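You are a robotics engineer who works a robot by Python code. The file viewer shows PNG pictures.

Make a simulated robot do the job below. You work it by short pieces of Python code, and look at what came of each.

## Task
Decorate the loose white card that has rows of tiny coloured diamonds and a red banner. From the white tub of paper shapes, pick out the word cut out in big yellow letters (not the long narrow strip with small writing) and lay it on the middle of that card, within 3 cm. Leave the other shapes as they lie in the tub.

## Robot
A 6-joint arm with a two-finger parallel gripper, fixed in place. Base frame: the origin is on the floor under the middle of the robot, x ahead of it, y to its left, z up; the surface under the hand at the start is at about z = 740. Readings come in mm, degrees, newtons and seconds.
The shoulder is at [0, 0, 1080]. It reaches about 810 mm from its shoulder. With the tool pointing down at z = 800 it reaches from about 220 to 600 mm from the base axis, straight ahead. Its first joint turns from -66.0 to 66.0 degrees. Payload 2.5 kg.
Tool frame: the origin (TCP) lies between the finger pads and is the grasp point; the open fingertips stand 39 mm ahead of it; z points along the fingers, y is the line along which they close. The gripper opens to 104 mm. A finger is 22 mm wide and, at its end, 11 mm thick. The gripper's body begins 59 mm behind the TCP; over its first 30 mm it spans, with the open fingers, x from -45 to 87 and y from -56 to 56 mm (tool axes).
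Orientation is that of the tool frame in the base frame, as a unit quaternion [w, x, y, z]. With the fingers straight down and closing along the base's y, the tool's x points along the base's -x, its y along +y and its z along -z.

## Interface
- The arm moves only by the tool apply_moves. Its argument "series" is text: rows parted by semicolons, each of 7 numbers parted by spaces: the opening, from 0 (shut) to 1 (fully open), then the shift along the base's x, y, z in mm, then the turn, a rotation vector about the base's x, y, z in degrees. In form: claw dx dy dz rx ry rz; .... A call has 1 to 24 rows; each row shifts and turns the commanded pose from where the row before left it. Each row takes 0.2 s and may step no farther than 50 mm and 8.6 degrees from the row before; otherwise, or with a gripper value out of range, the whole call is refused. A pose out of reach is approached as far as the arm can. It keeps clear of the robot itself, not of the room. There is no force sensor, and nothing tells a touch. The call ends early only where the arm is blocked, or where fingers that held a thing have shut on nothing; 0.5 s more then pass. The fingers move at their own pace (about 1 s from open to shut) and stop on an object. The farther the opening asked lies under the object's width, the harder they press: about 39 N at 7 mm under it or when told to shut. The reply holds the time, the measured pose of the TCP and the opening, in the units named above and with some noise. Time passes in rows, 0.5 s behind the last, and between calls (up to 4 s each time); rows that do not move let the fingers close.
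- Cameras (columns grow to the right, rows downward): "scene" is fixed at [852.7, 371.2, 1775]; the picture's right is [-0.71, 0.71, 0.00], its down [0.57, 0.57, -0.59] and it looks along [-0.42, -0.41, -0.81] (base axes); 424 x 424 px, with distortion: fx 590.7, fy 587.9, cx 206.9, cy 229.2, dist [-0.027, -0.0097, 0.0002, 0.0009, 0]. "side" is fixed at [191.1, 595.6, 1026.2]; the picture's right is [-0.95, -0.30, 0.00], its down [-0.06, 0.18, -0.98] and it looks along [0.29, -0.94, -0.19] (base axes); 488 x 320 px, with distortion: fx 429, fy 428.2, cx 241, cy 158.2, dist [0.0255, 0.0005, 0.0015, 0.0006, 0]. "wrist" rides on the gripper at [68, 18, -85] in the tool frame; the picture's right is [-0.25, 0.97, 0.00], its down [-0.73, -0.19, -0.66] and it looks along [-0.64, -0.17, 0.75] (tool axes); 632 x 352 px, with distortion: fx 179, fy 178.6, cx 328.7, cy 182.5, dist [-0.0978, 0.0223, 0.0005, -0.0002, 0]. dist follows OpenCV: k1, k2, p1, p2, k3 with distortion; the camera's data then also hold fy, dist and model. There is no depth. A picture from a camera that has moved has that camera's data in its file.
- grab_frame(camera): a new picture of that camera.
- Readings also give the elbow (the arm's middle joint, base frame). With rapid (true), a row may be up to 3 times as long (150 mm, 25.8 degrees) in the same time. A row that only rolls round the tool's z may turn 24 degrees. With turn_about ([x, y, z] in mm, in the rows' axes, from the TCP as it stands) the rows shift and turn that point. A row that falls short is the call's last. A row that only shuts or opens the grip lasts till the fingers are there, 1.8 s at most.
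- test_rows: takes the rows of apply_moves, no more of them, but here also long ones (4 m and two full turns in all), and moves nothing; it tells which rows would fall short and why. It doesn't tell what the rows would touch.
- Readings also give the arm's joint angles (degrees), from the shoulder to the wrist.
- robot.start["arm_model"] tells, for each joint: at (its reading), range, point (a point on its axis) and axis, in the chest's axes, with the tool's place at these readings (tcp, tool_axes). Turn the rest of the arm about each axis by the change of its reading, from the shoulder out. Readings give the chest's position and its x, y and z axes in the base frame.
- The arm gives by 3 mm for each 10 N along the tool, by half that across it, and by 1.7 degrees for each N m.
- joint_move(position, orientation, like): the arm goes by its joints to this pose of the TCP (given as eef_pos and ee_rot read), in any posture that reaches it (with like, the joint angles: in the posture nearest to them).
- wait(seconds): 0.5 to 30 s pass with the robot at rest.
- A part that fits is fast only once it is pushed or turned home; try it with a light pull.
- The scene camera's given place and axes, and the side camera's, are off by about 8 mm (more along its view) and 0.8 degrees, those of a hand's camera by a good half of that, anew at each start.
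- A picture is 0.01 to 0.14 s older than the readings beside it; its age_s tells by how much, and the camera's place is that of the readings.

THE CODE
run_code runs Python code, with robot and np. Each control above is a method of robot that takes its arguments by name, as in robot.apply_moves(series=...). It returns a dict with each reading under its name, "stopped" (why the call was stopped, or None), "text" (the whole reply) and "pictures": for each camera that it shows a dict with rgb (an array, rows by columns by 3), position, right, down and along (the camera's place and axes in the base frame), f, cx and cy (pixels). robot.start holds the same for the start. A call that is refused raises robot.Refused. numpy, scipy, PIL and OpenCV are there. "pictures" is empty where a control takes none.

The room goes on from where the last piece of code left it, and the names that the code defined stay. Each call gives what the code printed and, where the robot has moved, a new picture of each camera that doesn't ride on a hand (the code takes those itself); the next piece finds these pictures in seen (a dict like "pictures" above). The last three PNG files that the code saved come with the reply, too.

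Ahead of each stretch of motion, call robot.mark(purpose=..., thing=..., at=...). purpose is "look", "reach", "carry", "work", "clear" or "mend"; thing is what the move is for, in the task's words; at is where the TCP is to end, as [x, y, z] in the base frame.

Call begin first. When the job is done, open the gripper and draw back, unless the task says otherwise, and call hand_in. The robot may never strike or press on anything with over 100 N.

Request:
begin()

```text
The code runs in /workdir/runs/start0.
clock: 0.0
eef_pos: [443.8, 139.0, 997.9]
ee_rot: [0.0, 0.001, 1.0, 0.0]
gripper_width: 104.0
joint angles: [-17.4, 37.2, 0.0, 84.6, -18.7, 68.2, -1.3]
elbow: [210.2, 65.3, 1328.3]
chest position: [-0.3, -0.0, 1080.1]
chest axes: [[1.0, 0.0, 0.0], [0.0, 1.0, 0.0], [0.0, 0.0, 1.0]]
at 0 s; pictures: scene, side
```

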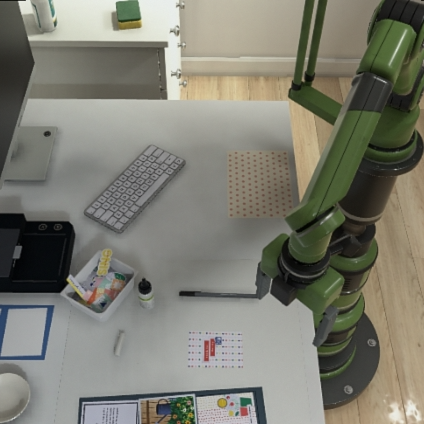

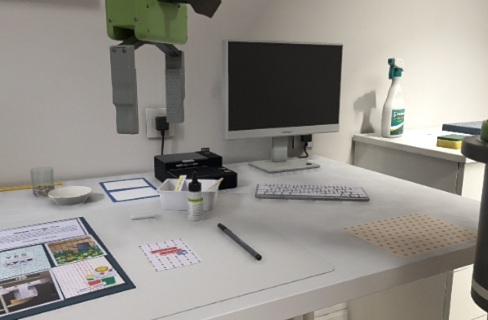

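```python
from PIL import Image
import cv2
print(robot.start.keys())
print(robot.start['arm_model'])
P={}
for c in ['scene','side','wrist']:
    r=robot.grab_frame(camera=c)
    p=r['pictures'][c]; P[c]=p
    print(c,{k:v for k,v in p.items() if k!='rgb'})
def zoom(p,box,s,name):
    im=Image.fromarray(p['rgb'] if isinstance(p,dict) else p).crop(box)
    im=im.resize((int(im.width*s),int(im.height*s)),Image.BICUBIC); im.save(name)
zoom(P['scene'],(50,230,270,390),5,'a.png')
zoom(P['side'],(120,150,280,290),6,'b.png')
zoom(P['wrist'],(0,0,632,352),2,'c.png')
```

```text
dict_keys(['stopped', 'text', 'clock', 'eef_pos', 'ee_rot', 'gripper_width', 'joint angles', 'elbow', 'chest position', 'chest axes', 'pictures', 'arm_model'])
{'at': [-17.36, 37.25, 0.0, 84.64, -18.71, 68.18, -1.34], 'range': [[-64.0, 64.0], [-84.0, 118.0], [0.0, 0.0], [2.0, 147.0], [-164.0, 164.0], [-164.0, 164.0], [-172.0, 172.0]], 'point': [[0.0, 0.0, -115.0], [0.0, 0.0, 0.0], [57.2, 17.9, 78.8], [211.4, 66.1, 246.1], [295.2, 92.3, 223.7], [444.0, 138.8, 126.7], [444.1, 138.8, 62.7]], 'axis': [[0.0, 0.0, -1.0], [-0.2984, 0.9544, 0.0], [0.0, 0.0, 0.0], [-0.2984, 0.9544, 0.0], [0.8104, 0.2534, -0.5282], [0.0206, 0.8658, -0.5], [0.0008, 0.0001, -1.0]], 'slides': [False, False, False, False, False, False, False], 'tcp': [444.2, 138.8, -81.7], 'tool_axes': [[-1.0, -0.0001, -0.0008], [-0.0001, 1.0, 0.0001], [0.0008, 0.0001, -1.0]]}
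scene {'position': array([ 852.7,  371.2, 1775. ]), 'right': array([-0.7062,  0.708 ,  0.    ]), 'down': array([ 0.5728,  0.5714, -0.5877]), 'along': array([-0.4161, -0.415 , -0.8091]), 'f': 590.7, 'cx': 206.9, 'cy': 229.2, 'fy': 587.9, 'dist': array([-0.027 , -0.0097,  0.0002,  0.0009,  0.    ]), 'model': 'radial', 'age_s': 0.039}
side {'position': array([ 191.1,  595.6, 1026.2]), 'right': array([-0.9541, -0.2996,  0.    ]), 'down': array([-0.0579,  0.1844, -0.9811]), 'along': array([ 0.294 , -0.9361, -0.1933]), 'f': 429.0, 'cx': 241.0, 'cy': 158.2, 'fy': 428.2, 'dist': array([0.0255, 0.0005, 0.0015, 0.0006, 0.    ]), 'model': 'radial', 'age_s': 0.042}
wrist {'position': array([ 375.3,  156.2, 1083.5]), 'right': array([2.527e-01, 9.675e-01, 3.000e-04]), 'down': array([ 0.7289, -0.1905,  0.6576]), 'along': array([ 0.6363, -0.166 , -0.7534]), 'f': 179.0, 'cx': 328.7, 'cy': 182.5, 'fy': 178.6, 'dist': array([-0.0978,  0.0223,  0.0005, -0.0002,  0.    ]), 'model': 'radial', 'age_s': 0.026}
at 0 s; pictures: a.png, b.png, c.png
```

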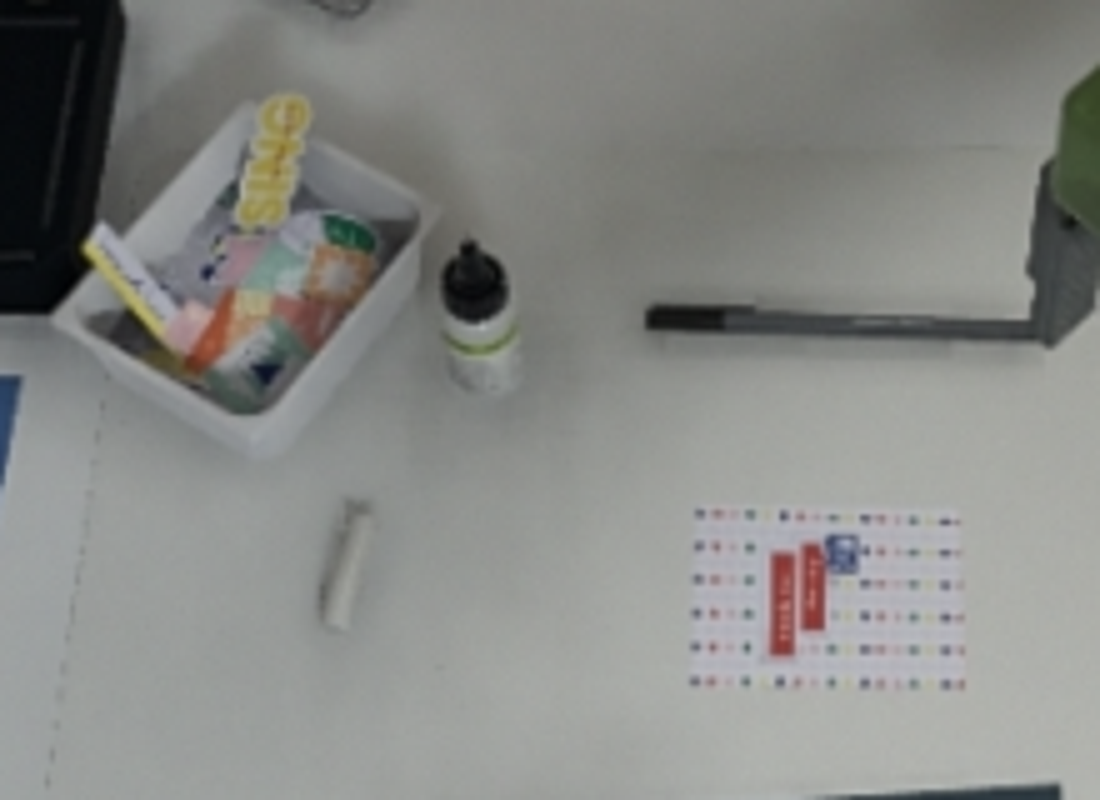

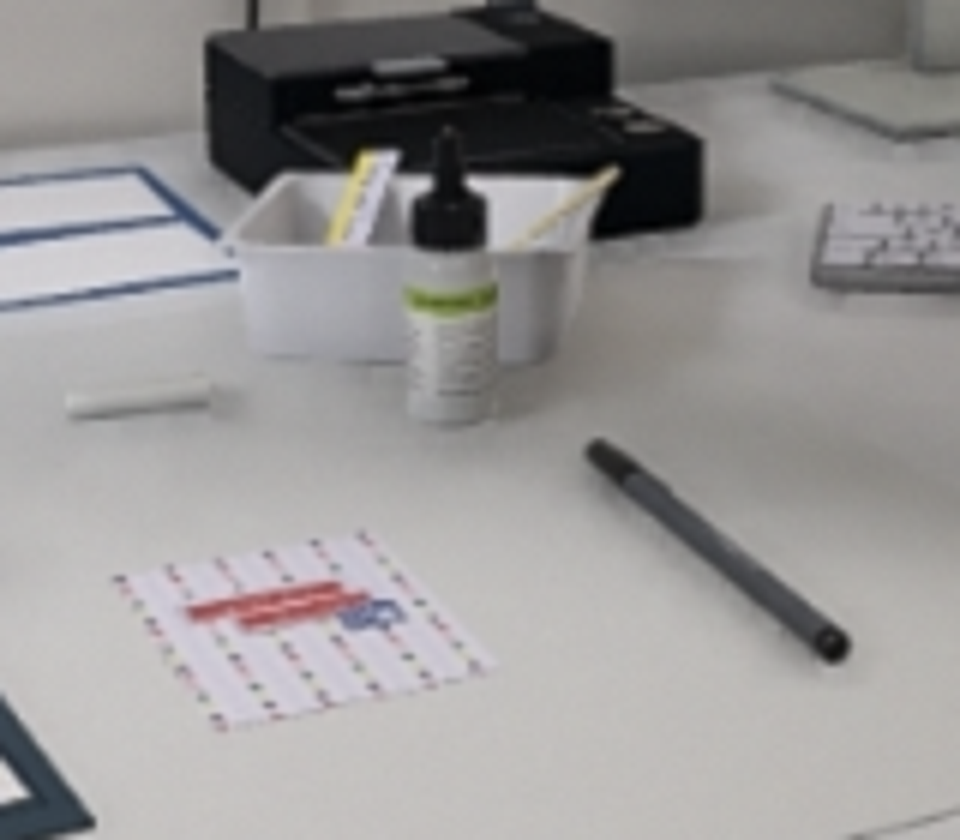

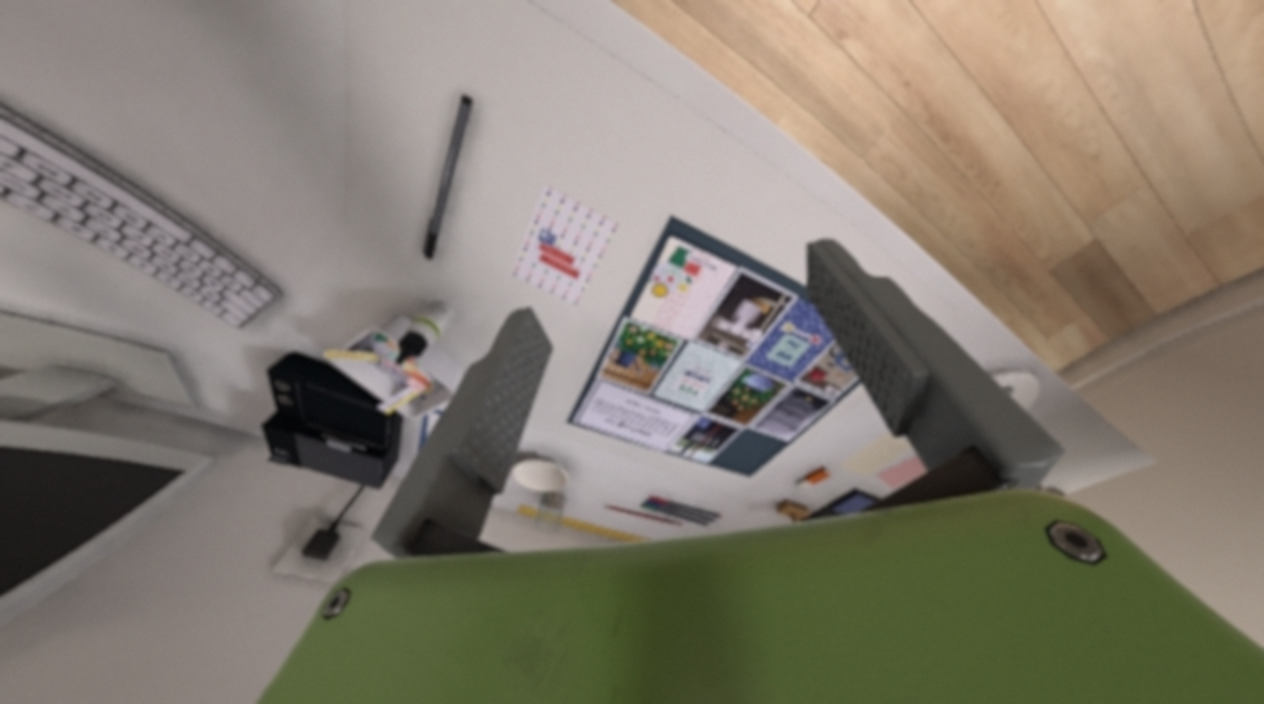

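```python
def avg(c,n=12):
    L=[robot.grab_frame(camera=c)['pictures'][c] for i in range(n)]
    p=dict(L[-1]); p['rgb']=np.clip(np.mean([l['rgb'].astype(float) for l in L],0)+.5,0,255).astype(np.uint8)
    for k in ['position','right','down','along']: p[k]=np.mean([l[k] for l in L],0)
    return p
for c in P: P[c]=avg(c)
from PIL import ImageDraw
def zoomg(p,box,s,name,step=10,pts=None):
    im=Image.fromarray(p['rgb'] if isinstance(p,dict) else p).crop(box)
    im=im.resize((int(im.width*s),int(im.height*s)),Image.LANCZOS)
    d=ImageDraw.Draw(im)
    for x in range((box[0]//step+1)*step,box[2],step):
        X=(x+.5-box[0])*s; d.line([(X,0),(X,8)],fill='red'); d.text((X+2,8),str(x),fill='red')
    for y in range((box[1]//step+1)*step,box[3],step):
        Y=(y+.5-box[1])*s; d.line([(0,Y),(8,Y)],fill='red'); d.text((10,Y-5),str(y),fill='red')
    if pts is not None:
        for q in pts:
            X=(q[0]+.5-box[0])*s;Y=(q[1]+.5-box[1])*s
            d.ellipse([X-2,Y-2,X+2,Y+2],outline='blue')
    im.save(name)
zoomg(P['scene'],(55,240,145,330),12,'a.png')
zoomg(P['side'],(150,165,240,225),12,'b.png')
zoomg(P['wrist'],(150,145,240,220),12,'c.png')
```

```text
at 0 s; pictures: a.png, b.png, c.png
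```

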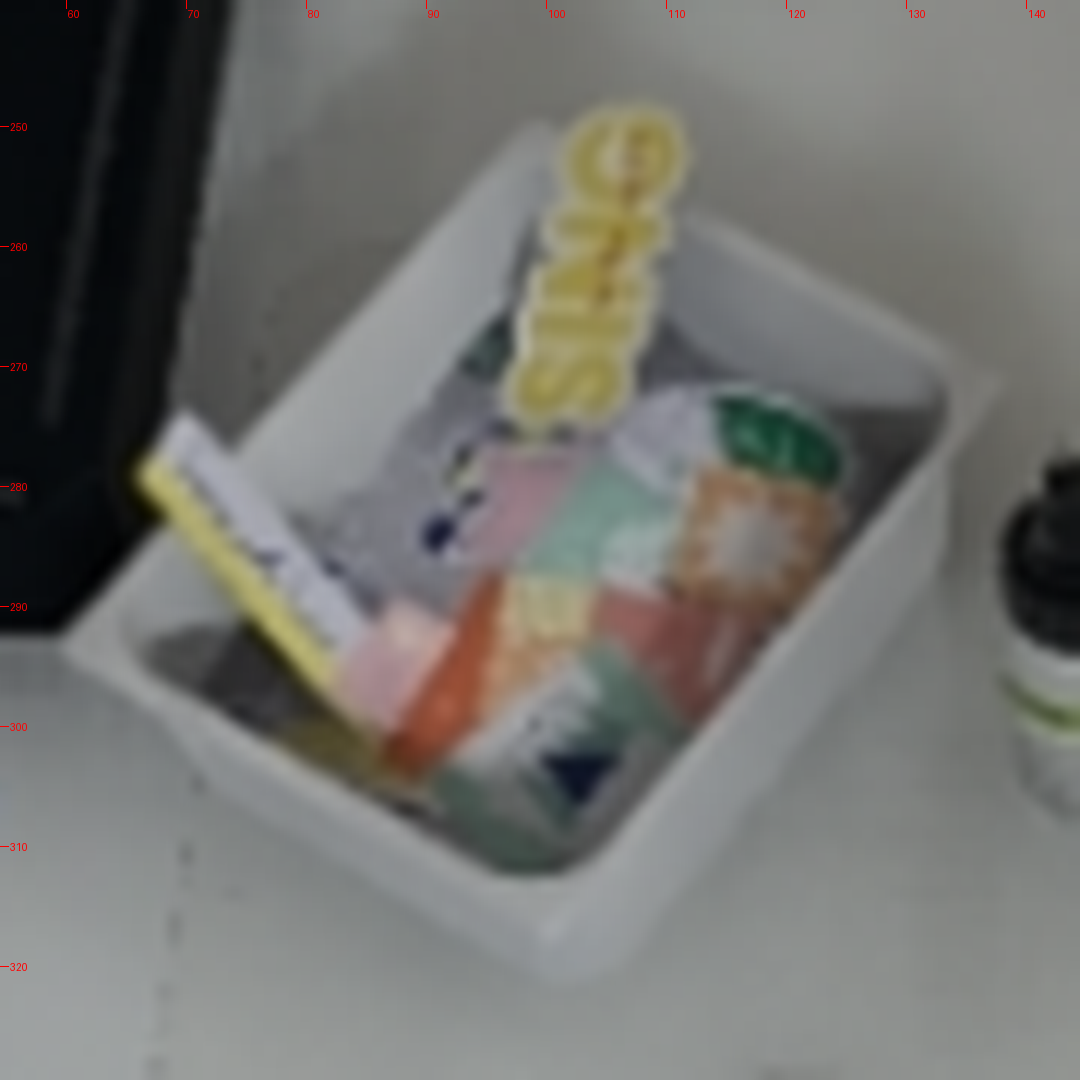

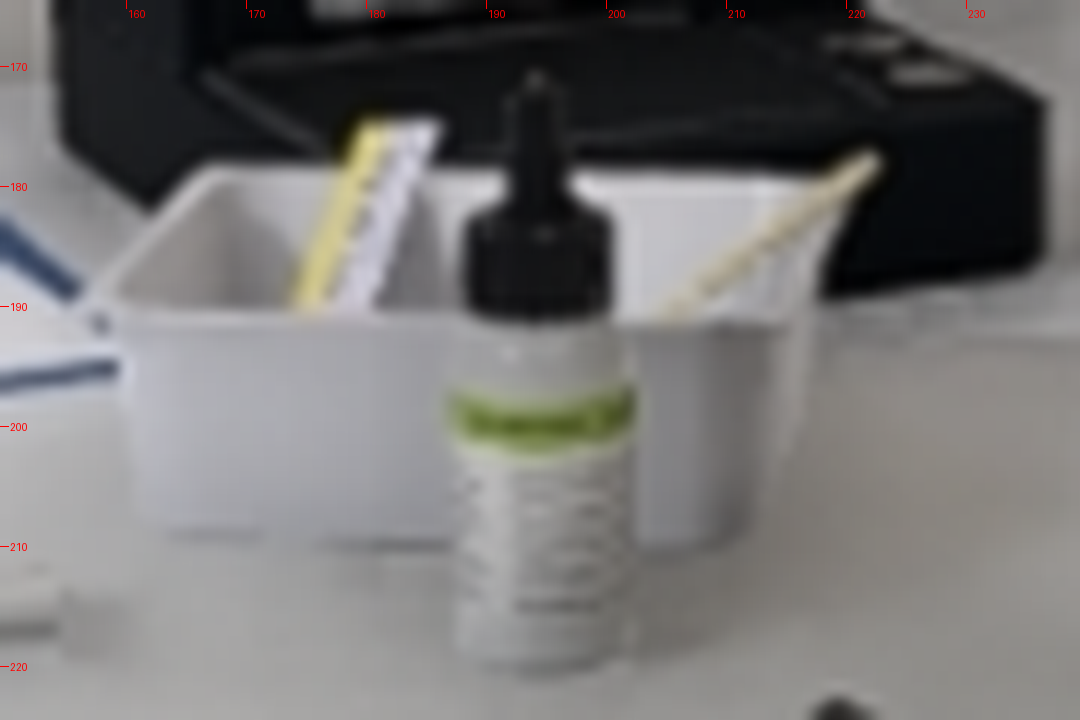

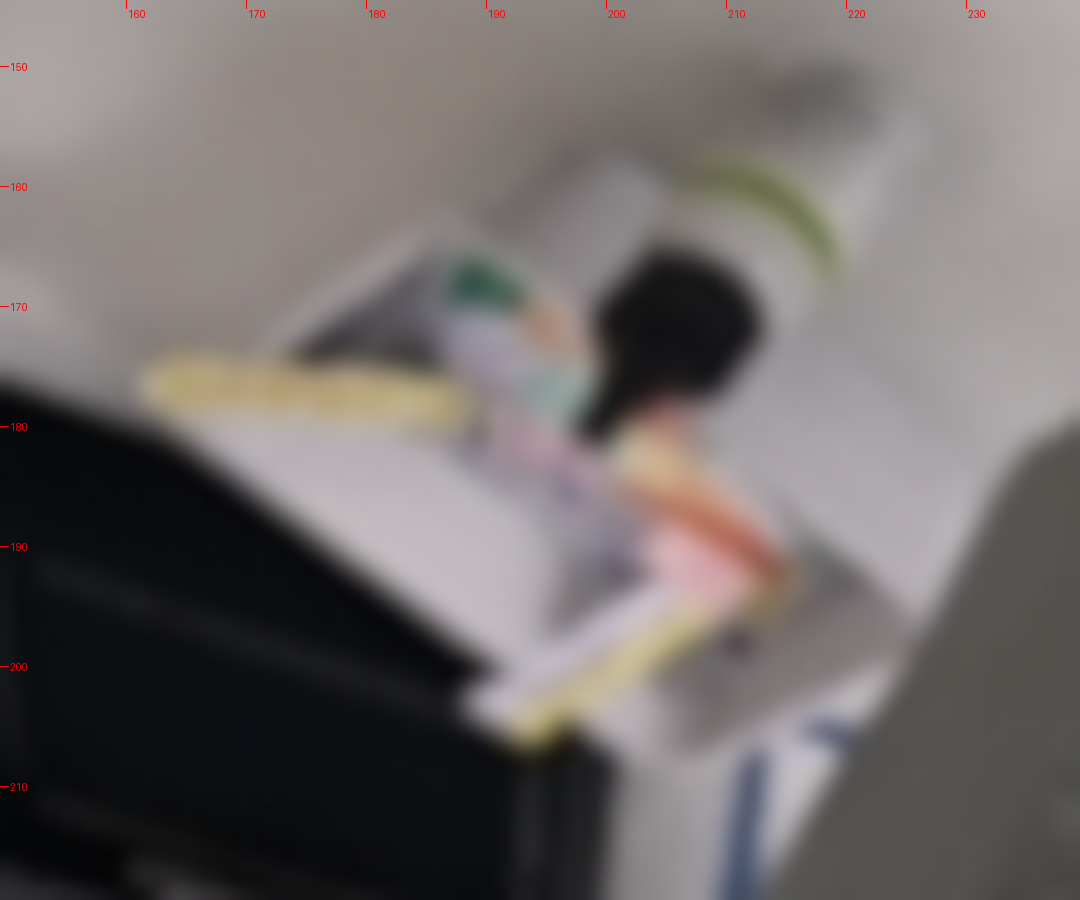

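```python
zoomg(P['scene'],(170,280,280,380),10,'a.png')
zoomg(P['side'],(130,210,270,285),8,'b.png')
zoomg(P['wrist'],(200,40,350,165),8,'c.png')
```

```text
at 0 s; pictures: a.png, b.png, c.png
```

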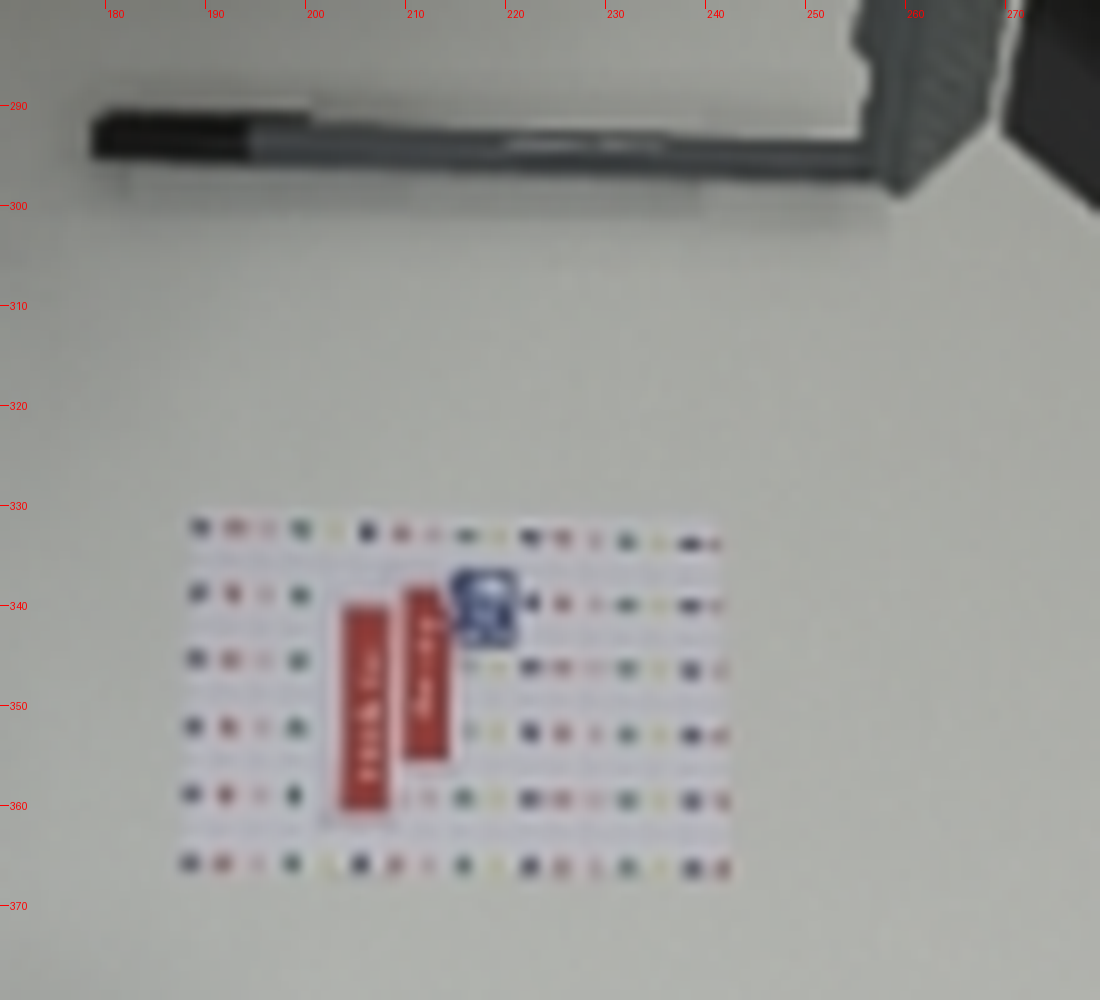

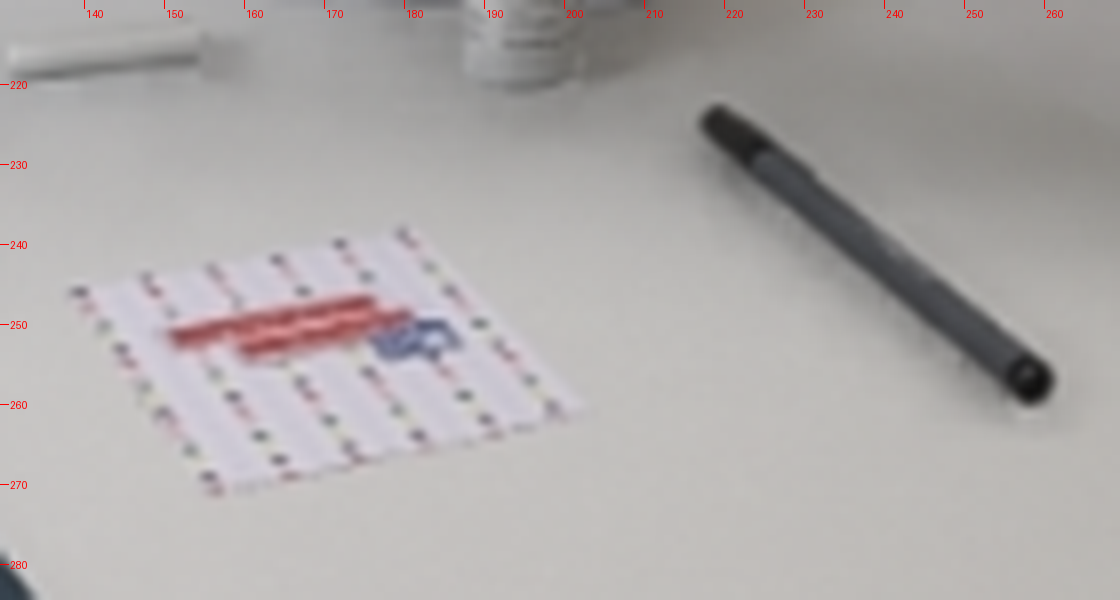

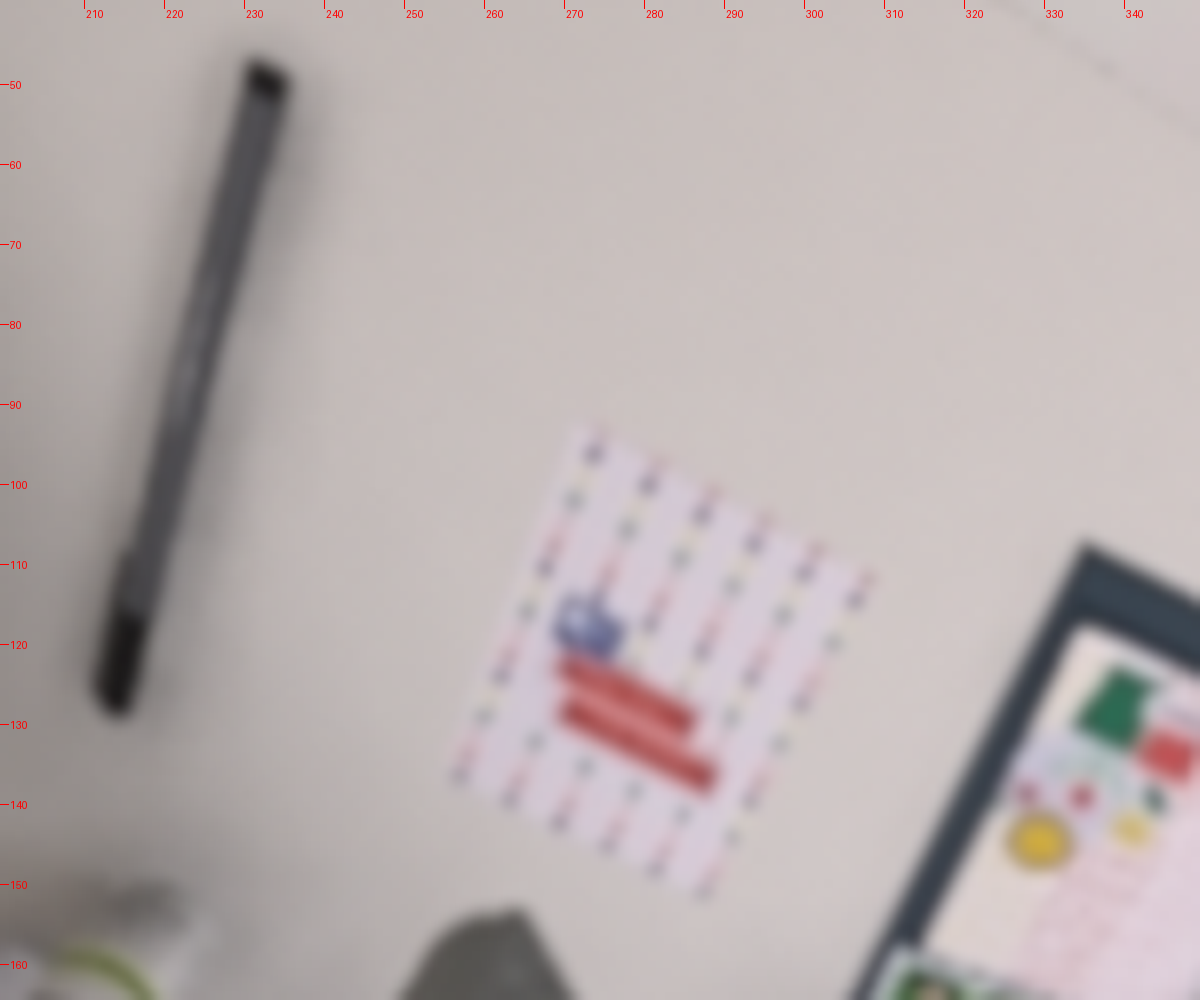

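```python
from scipy.spatial.transform import Rotation as Rot
from scipy.optimize import least_squares
np.set_printoptions(precision=2,suppress=True)
def RK(p):
    R=np.array([p['right'],p['down'],p['along']]); U,S,V=np.linalg.svd(R); R=U@V
    K=np.array([[p['f'],0,p['cx']],[0,p['fy'],p['cy']],[0,0,1]]); return R,K
def proj(p,X):
    R,K=RK(p); X=np.atleast_2d(np.array(X,float)); c=(X-p['position'])@R.T
    return cv2.projectPoints(c,np.zeros(3),np.zeros(3),K,np.array(p['dist'],float))[0].reshape(-1,2)
def ray(p,uv):
    R,K=RK(p)
    n=cv2.undistortPointsIter(np.array([[uv]],float),K,np.array(p['dist'],float),None,None,(3,100,1e-9))[0,0]
    d=R.T@np.array([n[0],n[1],1]); return d/np.linalg.norm(d)
def onz(p,uv,z):
    d=ray(p,uv); return p['position']+d*(z-p['position'][2])/d[2]
def tri(obs,C=None):
    C=C or P
    A=np.zeros((3,3));b=np.zeros(3)
    for c,uv in obs.items():
        d=ray(C[c],uv);M=np.eye(3)-np.outer(d,d);A+=M;b+=M@C[c]['position']
    X=np.linalg.solve(A,b)
    X=least_squares(lambda X:np.concatenate([proj(C[c],X)[0]-uv for c,uv in obs.items()]),X).x
    return X,{c:(proj(C[c],X)[0]-uv) for c,uv in obs.items()}
LM={'A':dict(scene=(189.5,332.2),side=(179.7,238.5),wrist=(257,136.3)),
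'B':dict(scene=(188.4,365.8),side=(139.3,246),wrist=(287.3,151)),
'C':dict(scene=(238.5,333.8),side=(198.5,260.4),wrist=(273.7,96.2)),
'D':dict(scene=(238.7,366.3),side=(155.6,269),wrist=(306.5,114.3)),
'glue':dict(scene=(143.4,278.3),side=(194,170.5),wrist=(198.7,180.5)),
'sw':dict(scene=(69.8,273.5),side=(186.3,174.5),wrist=(187.8,203)),
'sy':dict(scene=(65.7,279),side=(179.5,174.5),wrist=(194,207)),
'pen':dict(scene=(178.7,293.2),side=(218.8,224.5),wrist=(213.3,127.5)),
'top':dict(scene=(107.5,248.3),side=(222.5,177.3),wrist=(161,176.5)),
}
for k,o in LM.items(): print(k,*tri(o))
print(tri(dict(scene=(101,275.7),wrist=(189,178.5))))
tcp=np.array(robot.start['eef_pos'])
fp=[tcp+[sx*11,sy*y,-39] for sx in(-1,1) for sy in (-1,1) for y in (52,63)]
zoomg(P['scene'],(245,250,345,360),10,'a.png',pts=proj(P['scene'],fp))
zoomg(P['side'],(95,30,205,145),9,'b.png',pts=proj(P['side'],fp))
zoomg(P['wrist'],(220,100,480,260),5,'c.png',pts=proj(P['wrist'],fp))
```

```text
A [503.46 -24.72 745.07] {'scene': array([  0.01, -10.99]), 'side': array([-5.01,  4.36]), 'wrist': array([3.4 , 1.04])}
B [553.85  22.44 744.23] {'scene': array([ -0.67, -11.34]), 'side': array([-5.82,  4.59]), 'wrist': array([3.09, 0.95])}
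C [438.46  43.45 745.49] {'scene': array([ -0.31, -11.69]), 'side': array([-4.62,  4.04]), 'wrist': array([3.39, 0.86])}
D [486.82  88.66 745.07] {'scene': array([ -0.57, -12.36]), 'side': array([-5.63,  4.57]), 'wrist': array([2.71, 1.23])}
glue [ 518.66 -127.1   839.53] {'scene': array([ 0.91, -9.83]), 'side': array([-3.92,  4.08]), 'wrist': array([3.87, 1.01])}
sw [ 599.54 -260.53  795.  ] {'scene': array([ 0.72, -8.93]), 'side': array([-4.45,  3.8 ]), 'wrist': array([4.25, 0.46])}
sy [ 614.22 -254.63  795.79] {'scene': array([ 0.58, -8.38]), 'side': array([-4.76,  3.6 ]), 'wrist': array([3.64, 0.07])}
pen [459.12 -99.58 749.33] {'scene': array([  0.7 , -10.46]), 'side': array([-3.8 ,  3.76]), 'wrist': array([4.05, 1.12])}
top [ 508.17 -252.6   798.63] {'scene': array([ 1.24, -9.24]), 'side': array([-3.79,  3.21]), 'wrist': array([4.12, 0.41])}
(array([ 553.08, -235.25,  753.48]), {'scene': array([-0.9 , -6.38]), 'wrist': array([ 6.8 , -1.05])})
at 0 s; pictures: a.png, b.png, c.png
```

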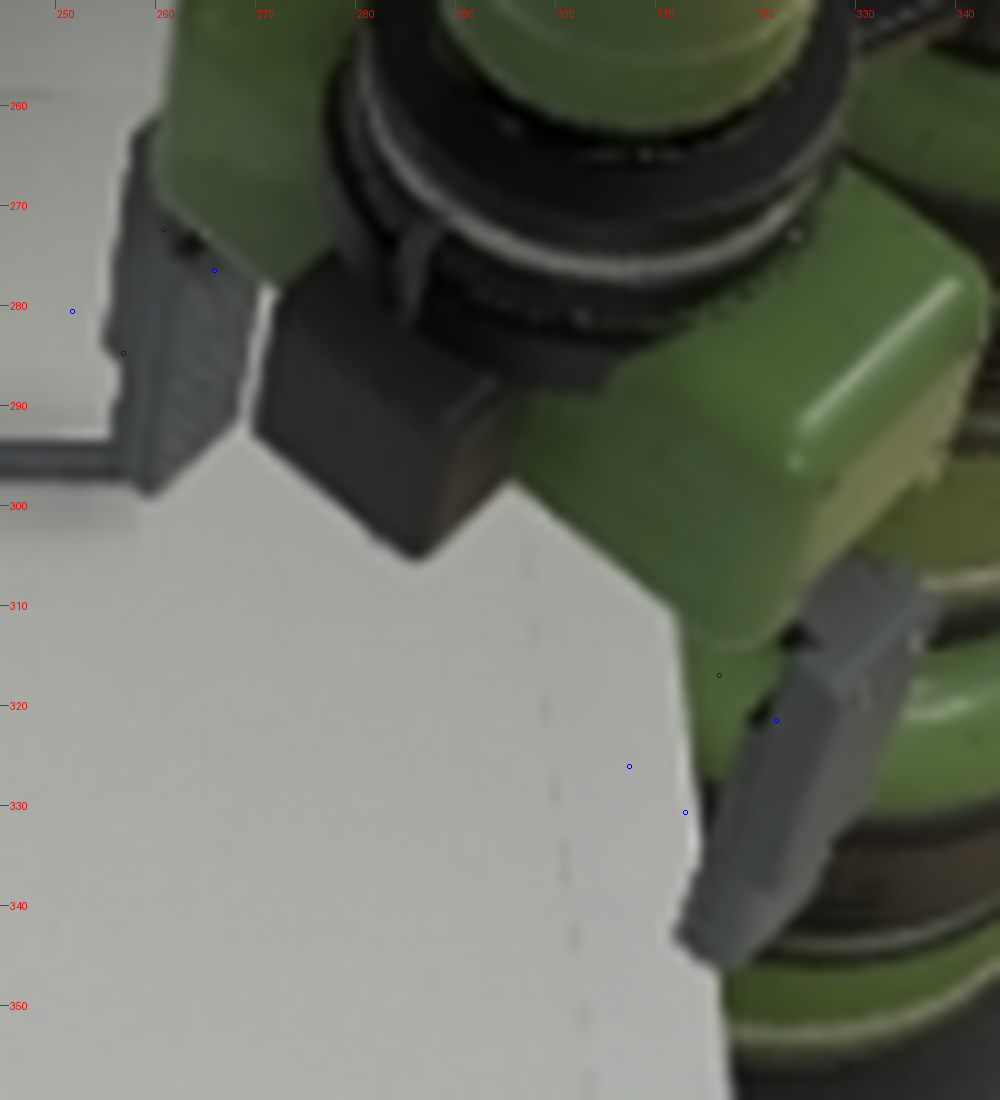

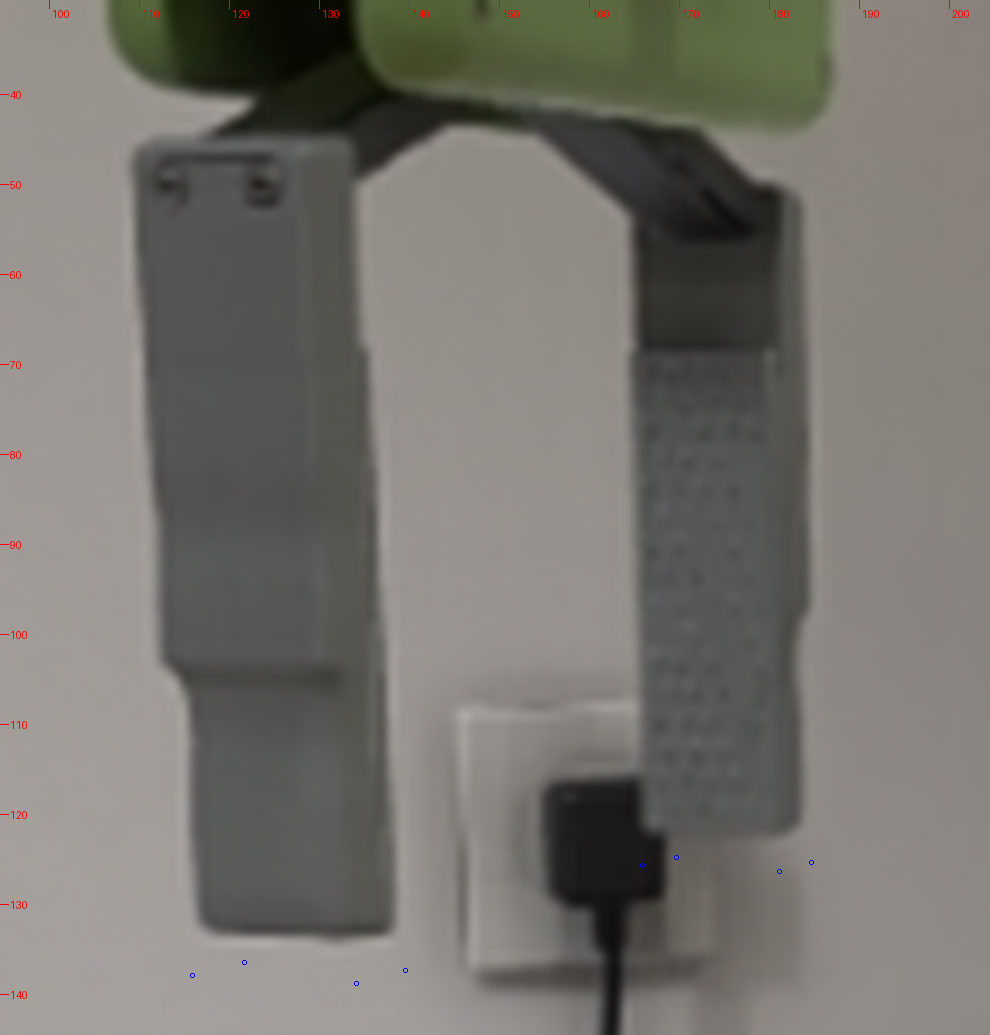

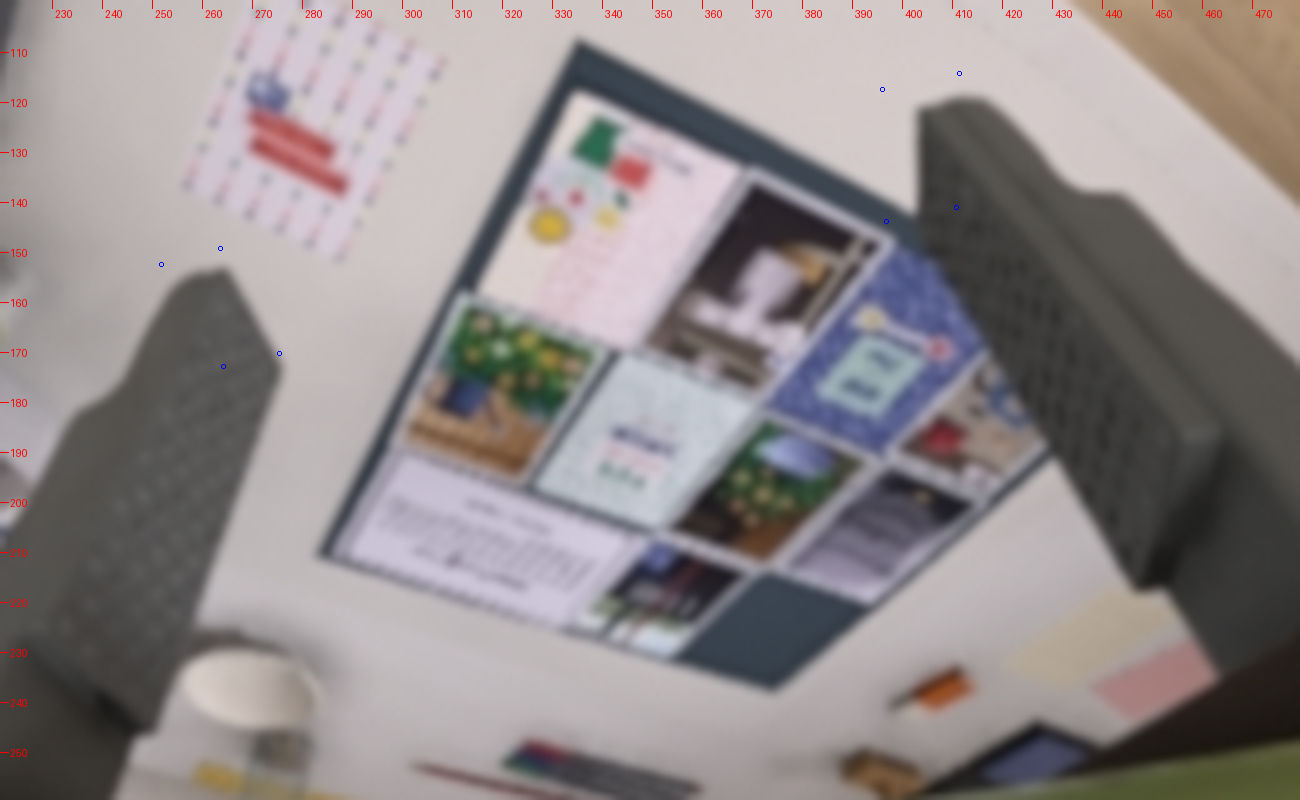

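```python
zoomg(P['scene'],(0,290,280,424),5,'a.png')
zoomg(P['side'],(0,165,170,320),7,'b.png')
zoomg(P['scene'],(60,130,310,250),5,'c.png')
```

```text
at 0 s; pictures: a.png, b.png, c.png
```

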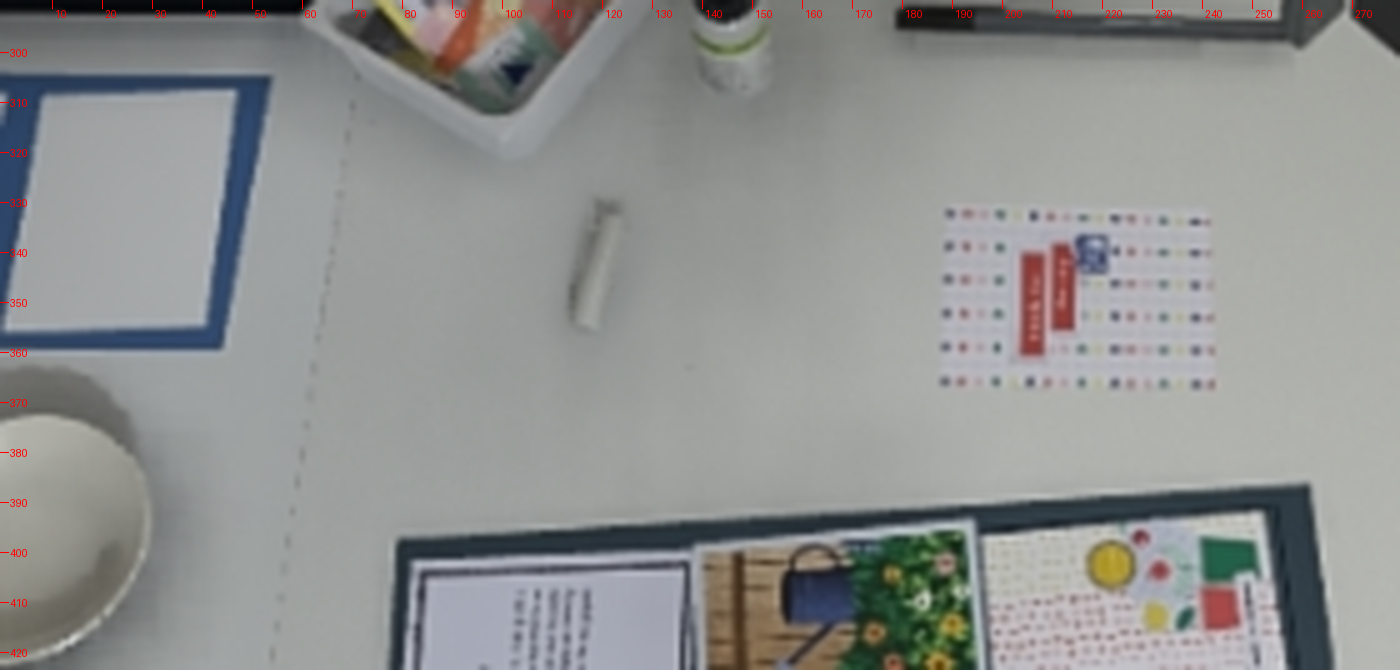

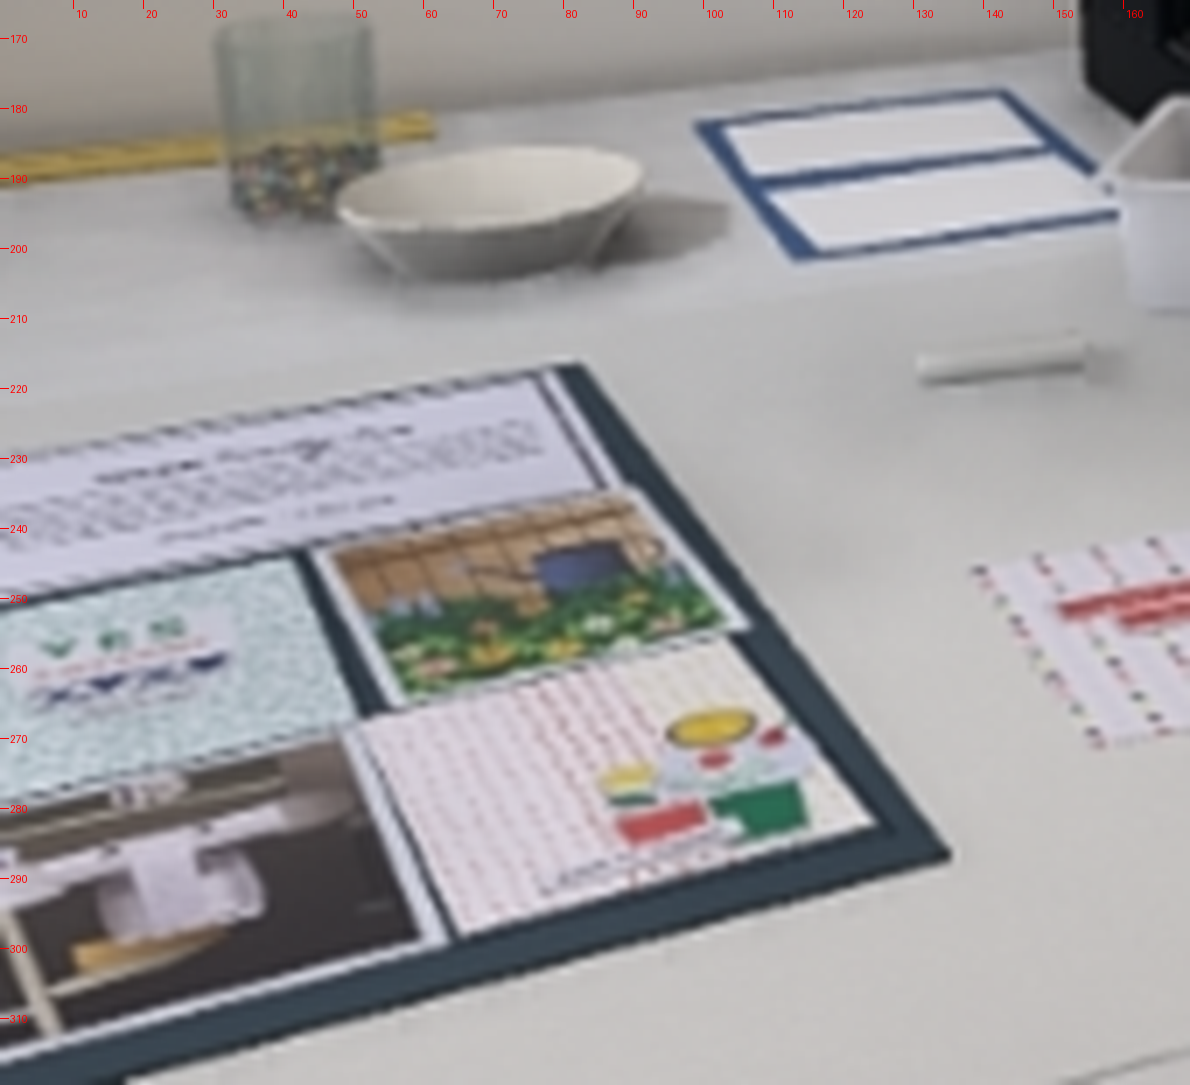

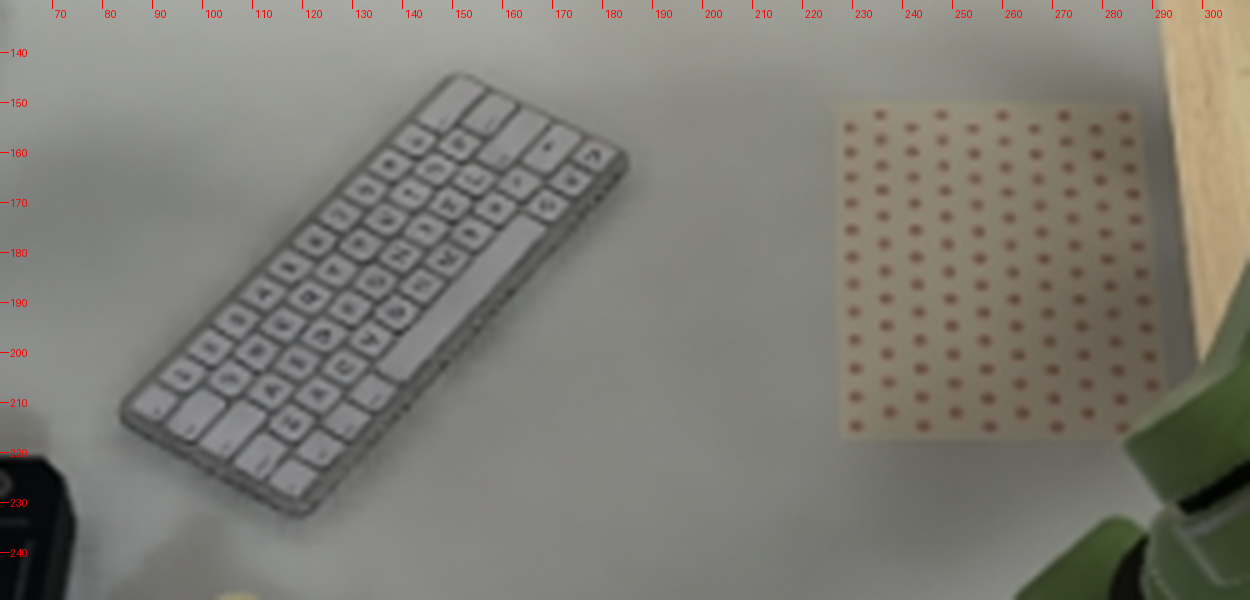

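```python
zoomg(P['side'],(240,150,488,280),5,'a.png')
zoomg(P['wrist'],(0,30,220,260),5,'b.png')
```

```text
at 0 s; pictures: a.png, b.png
```

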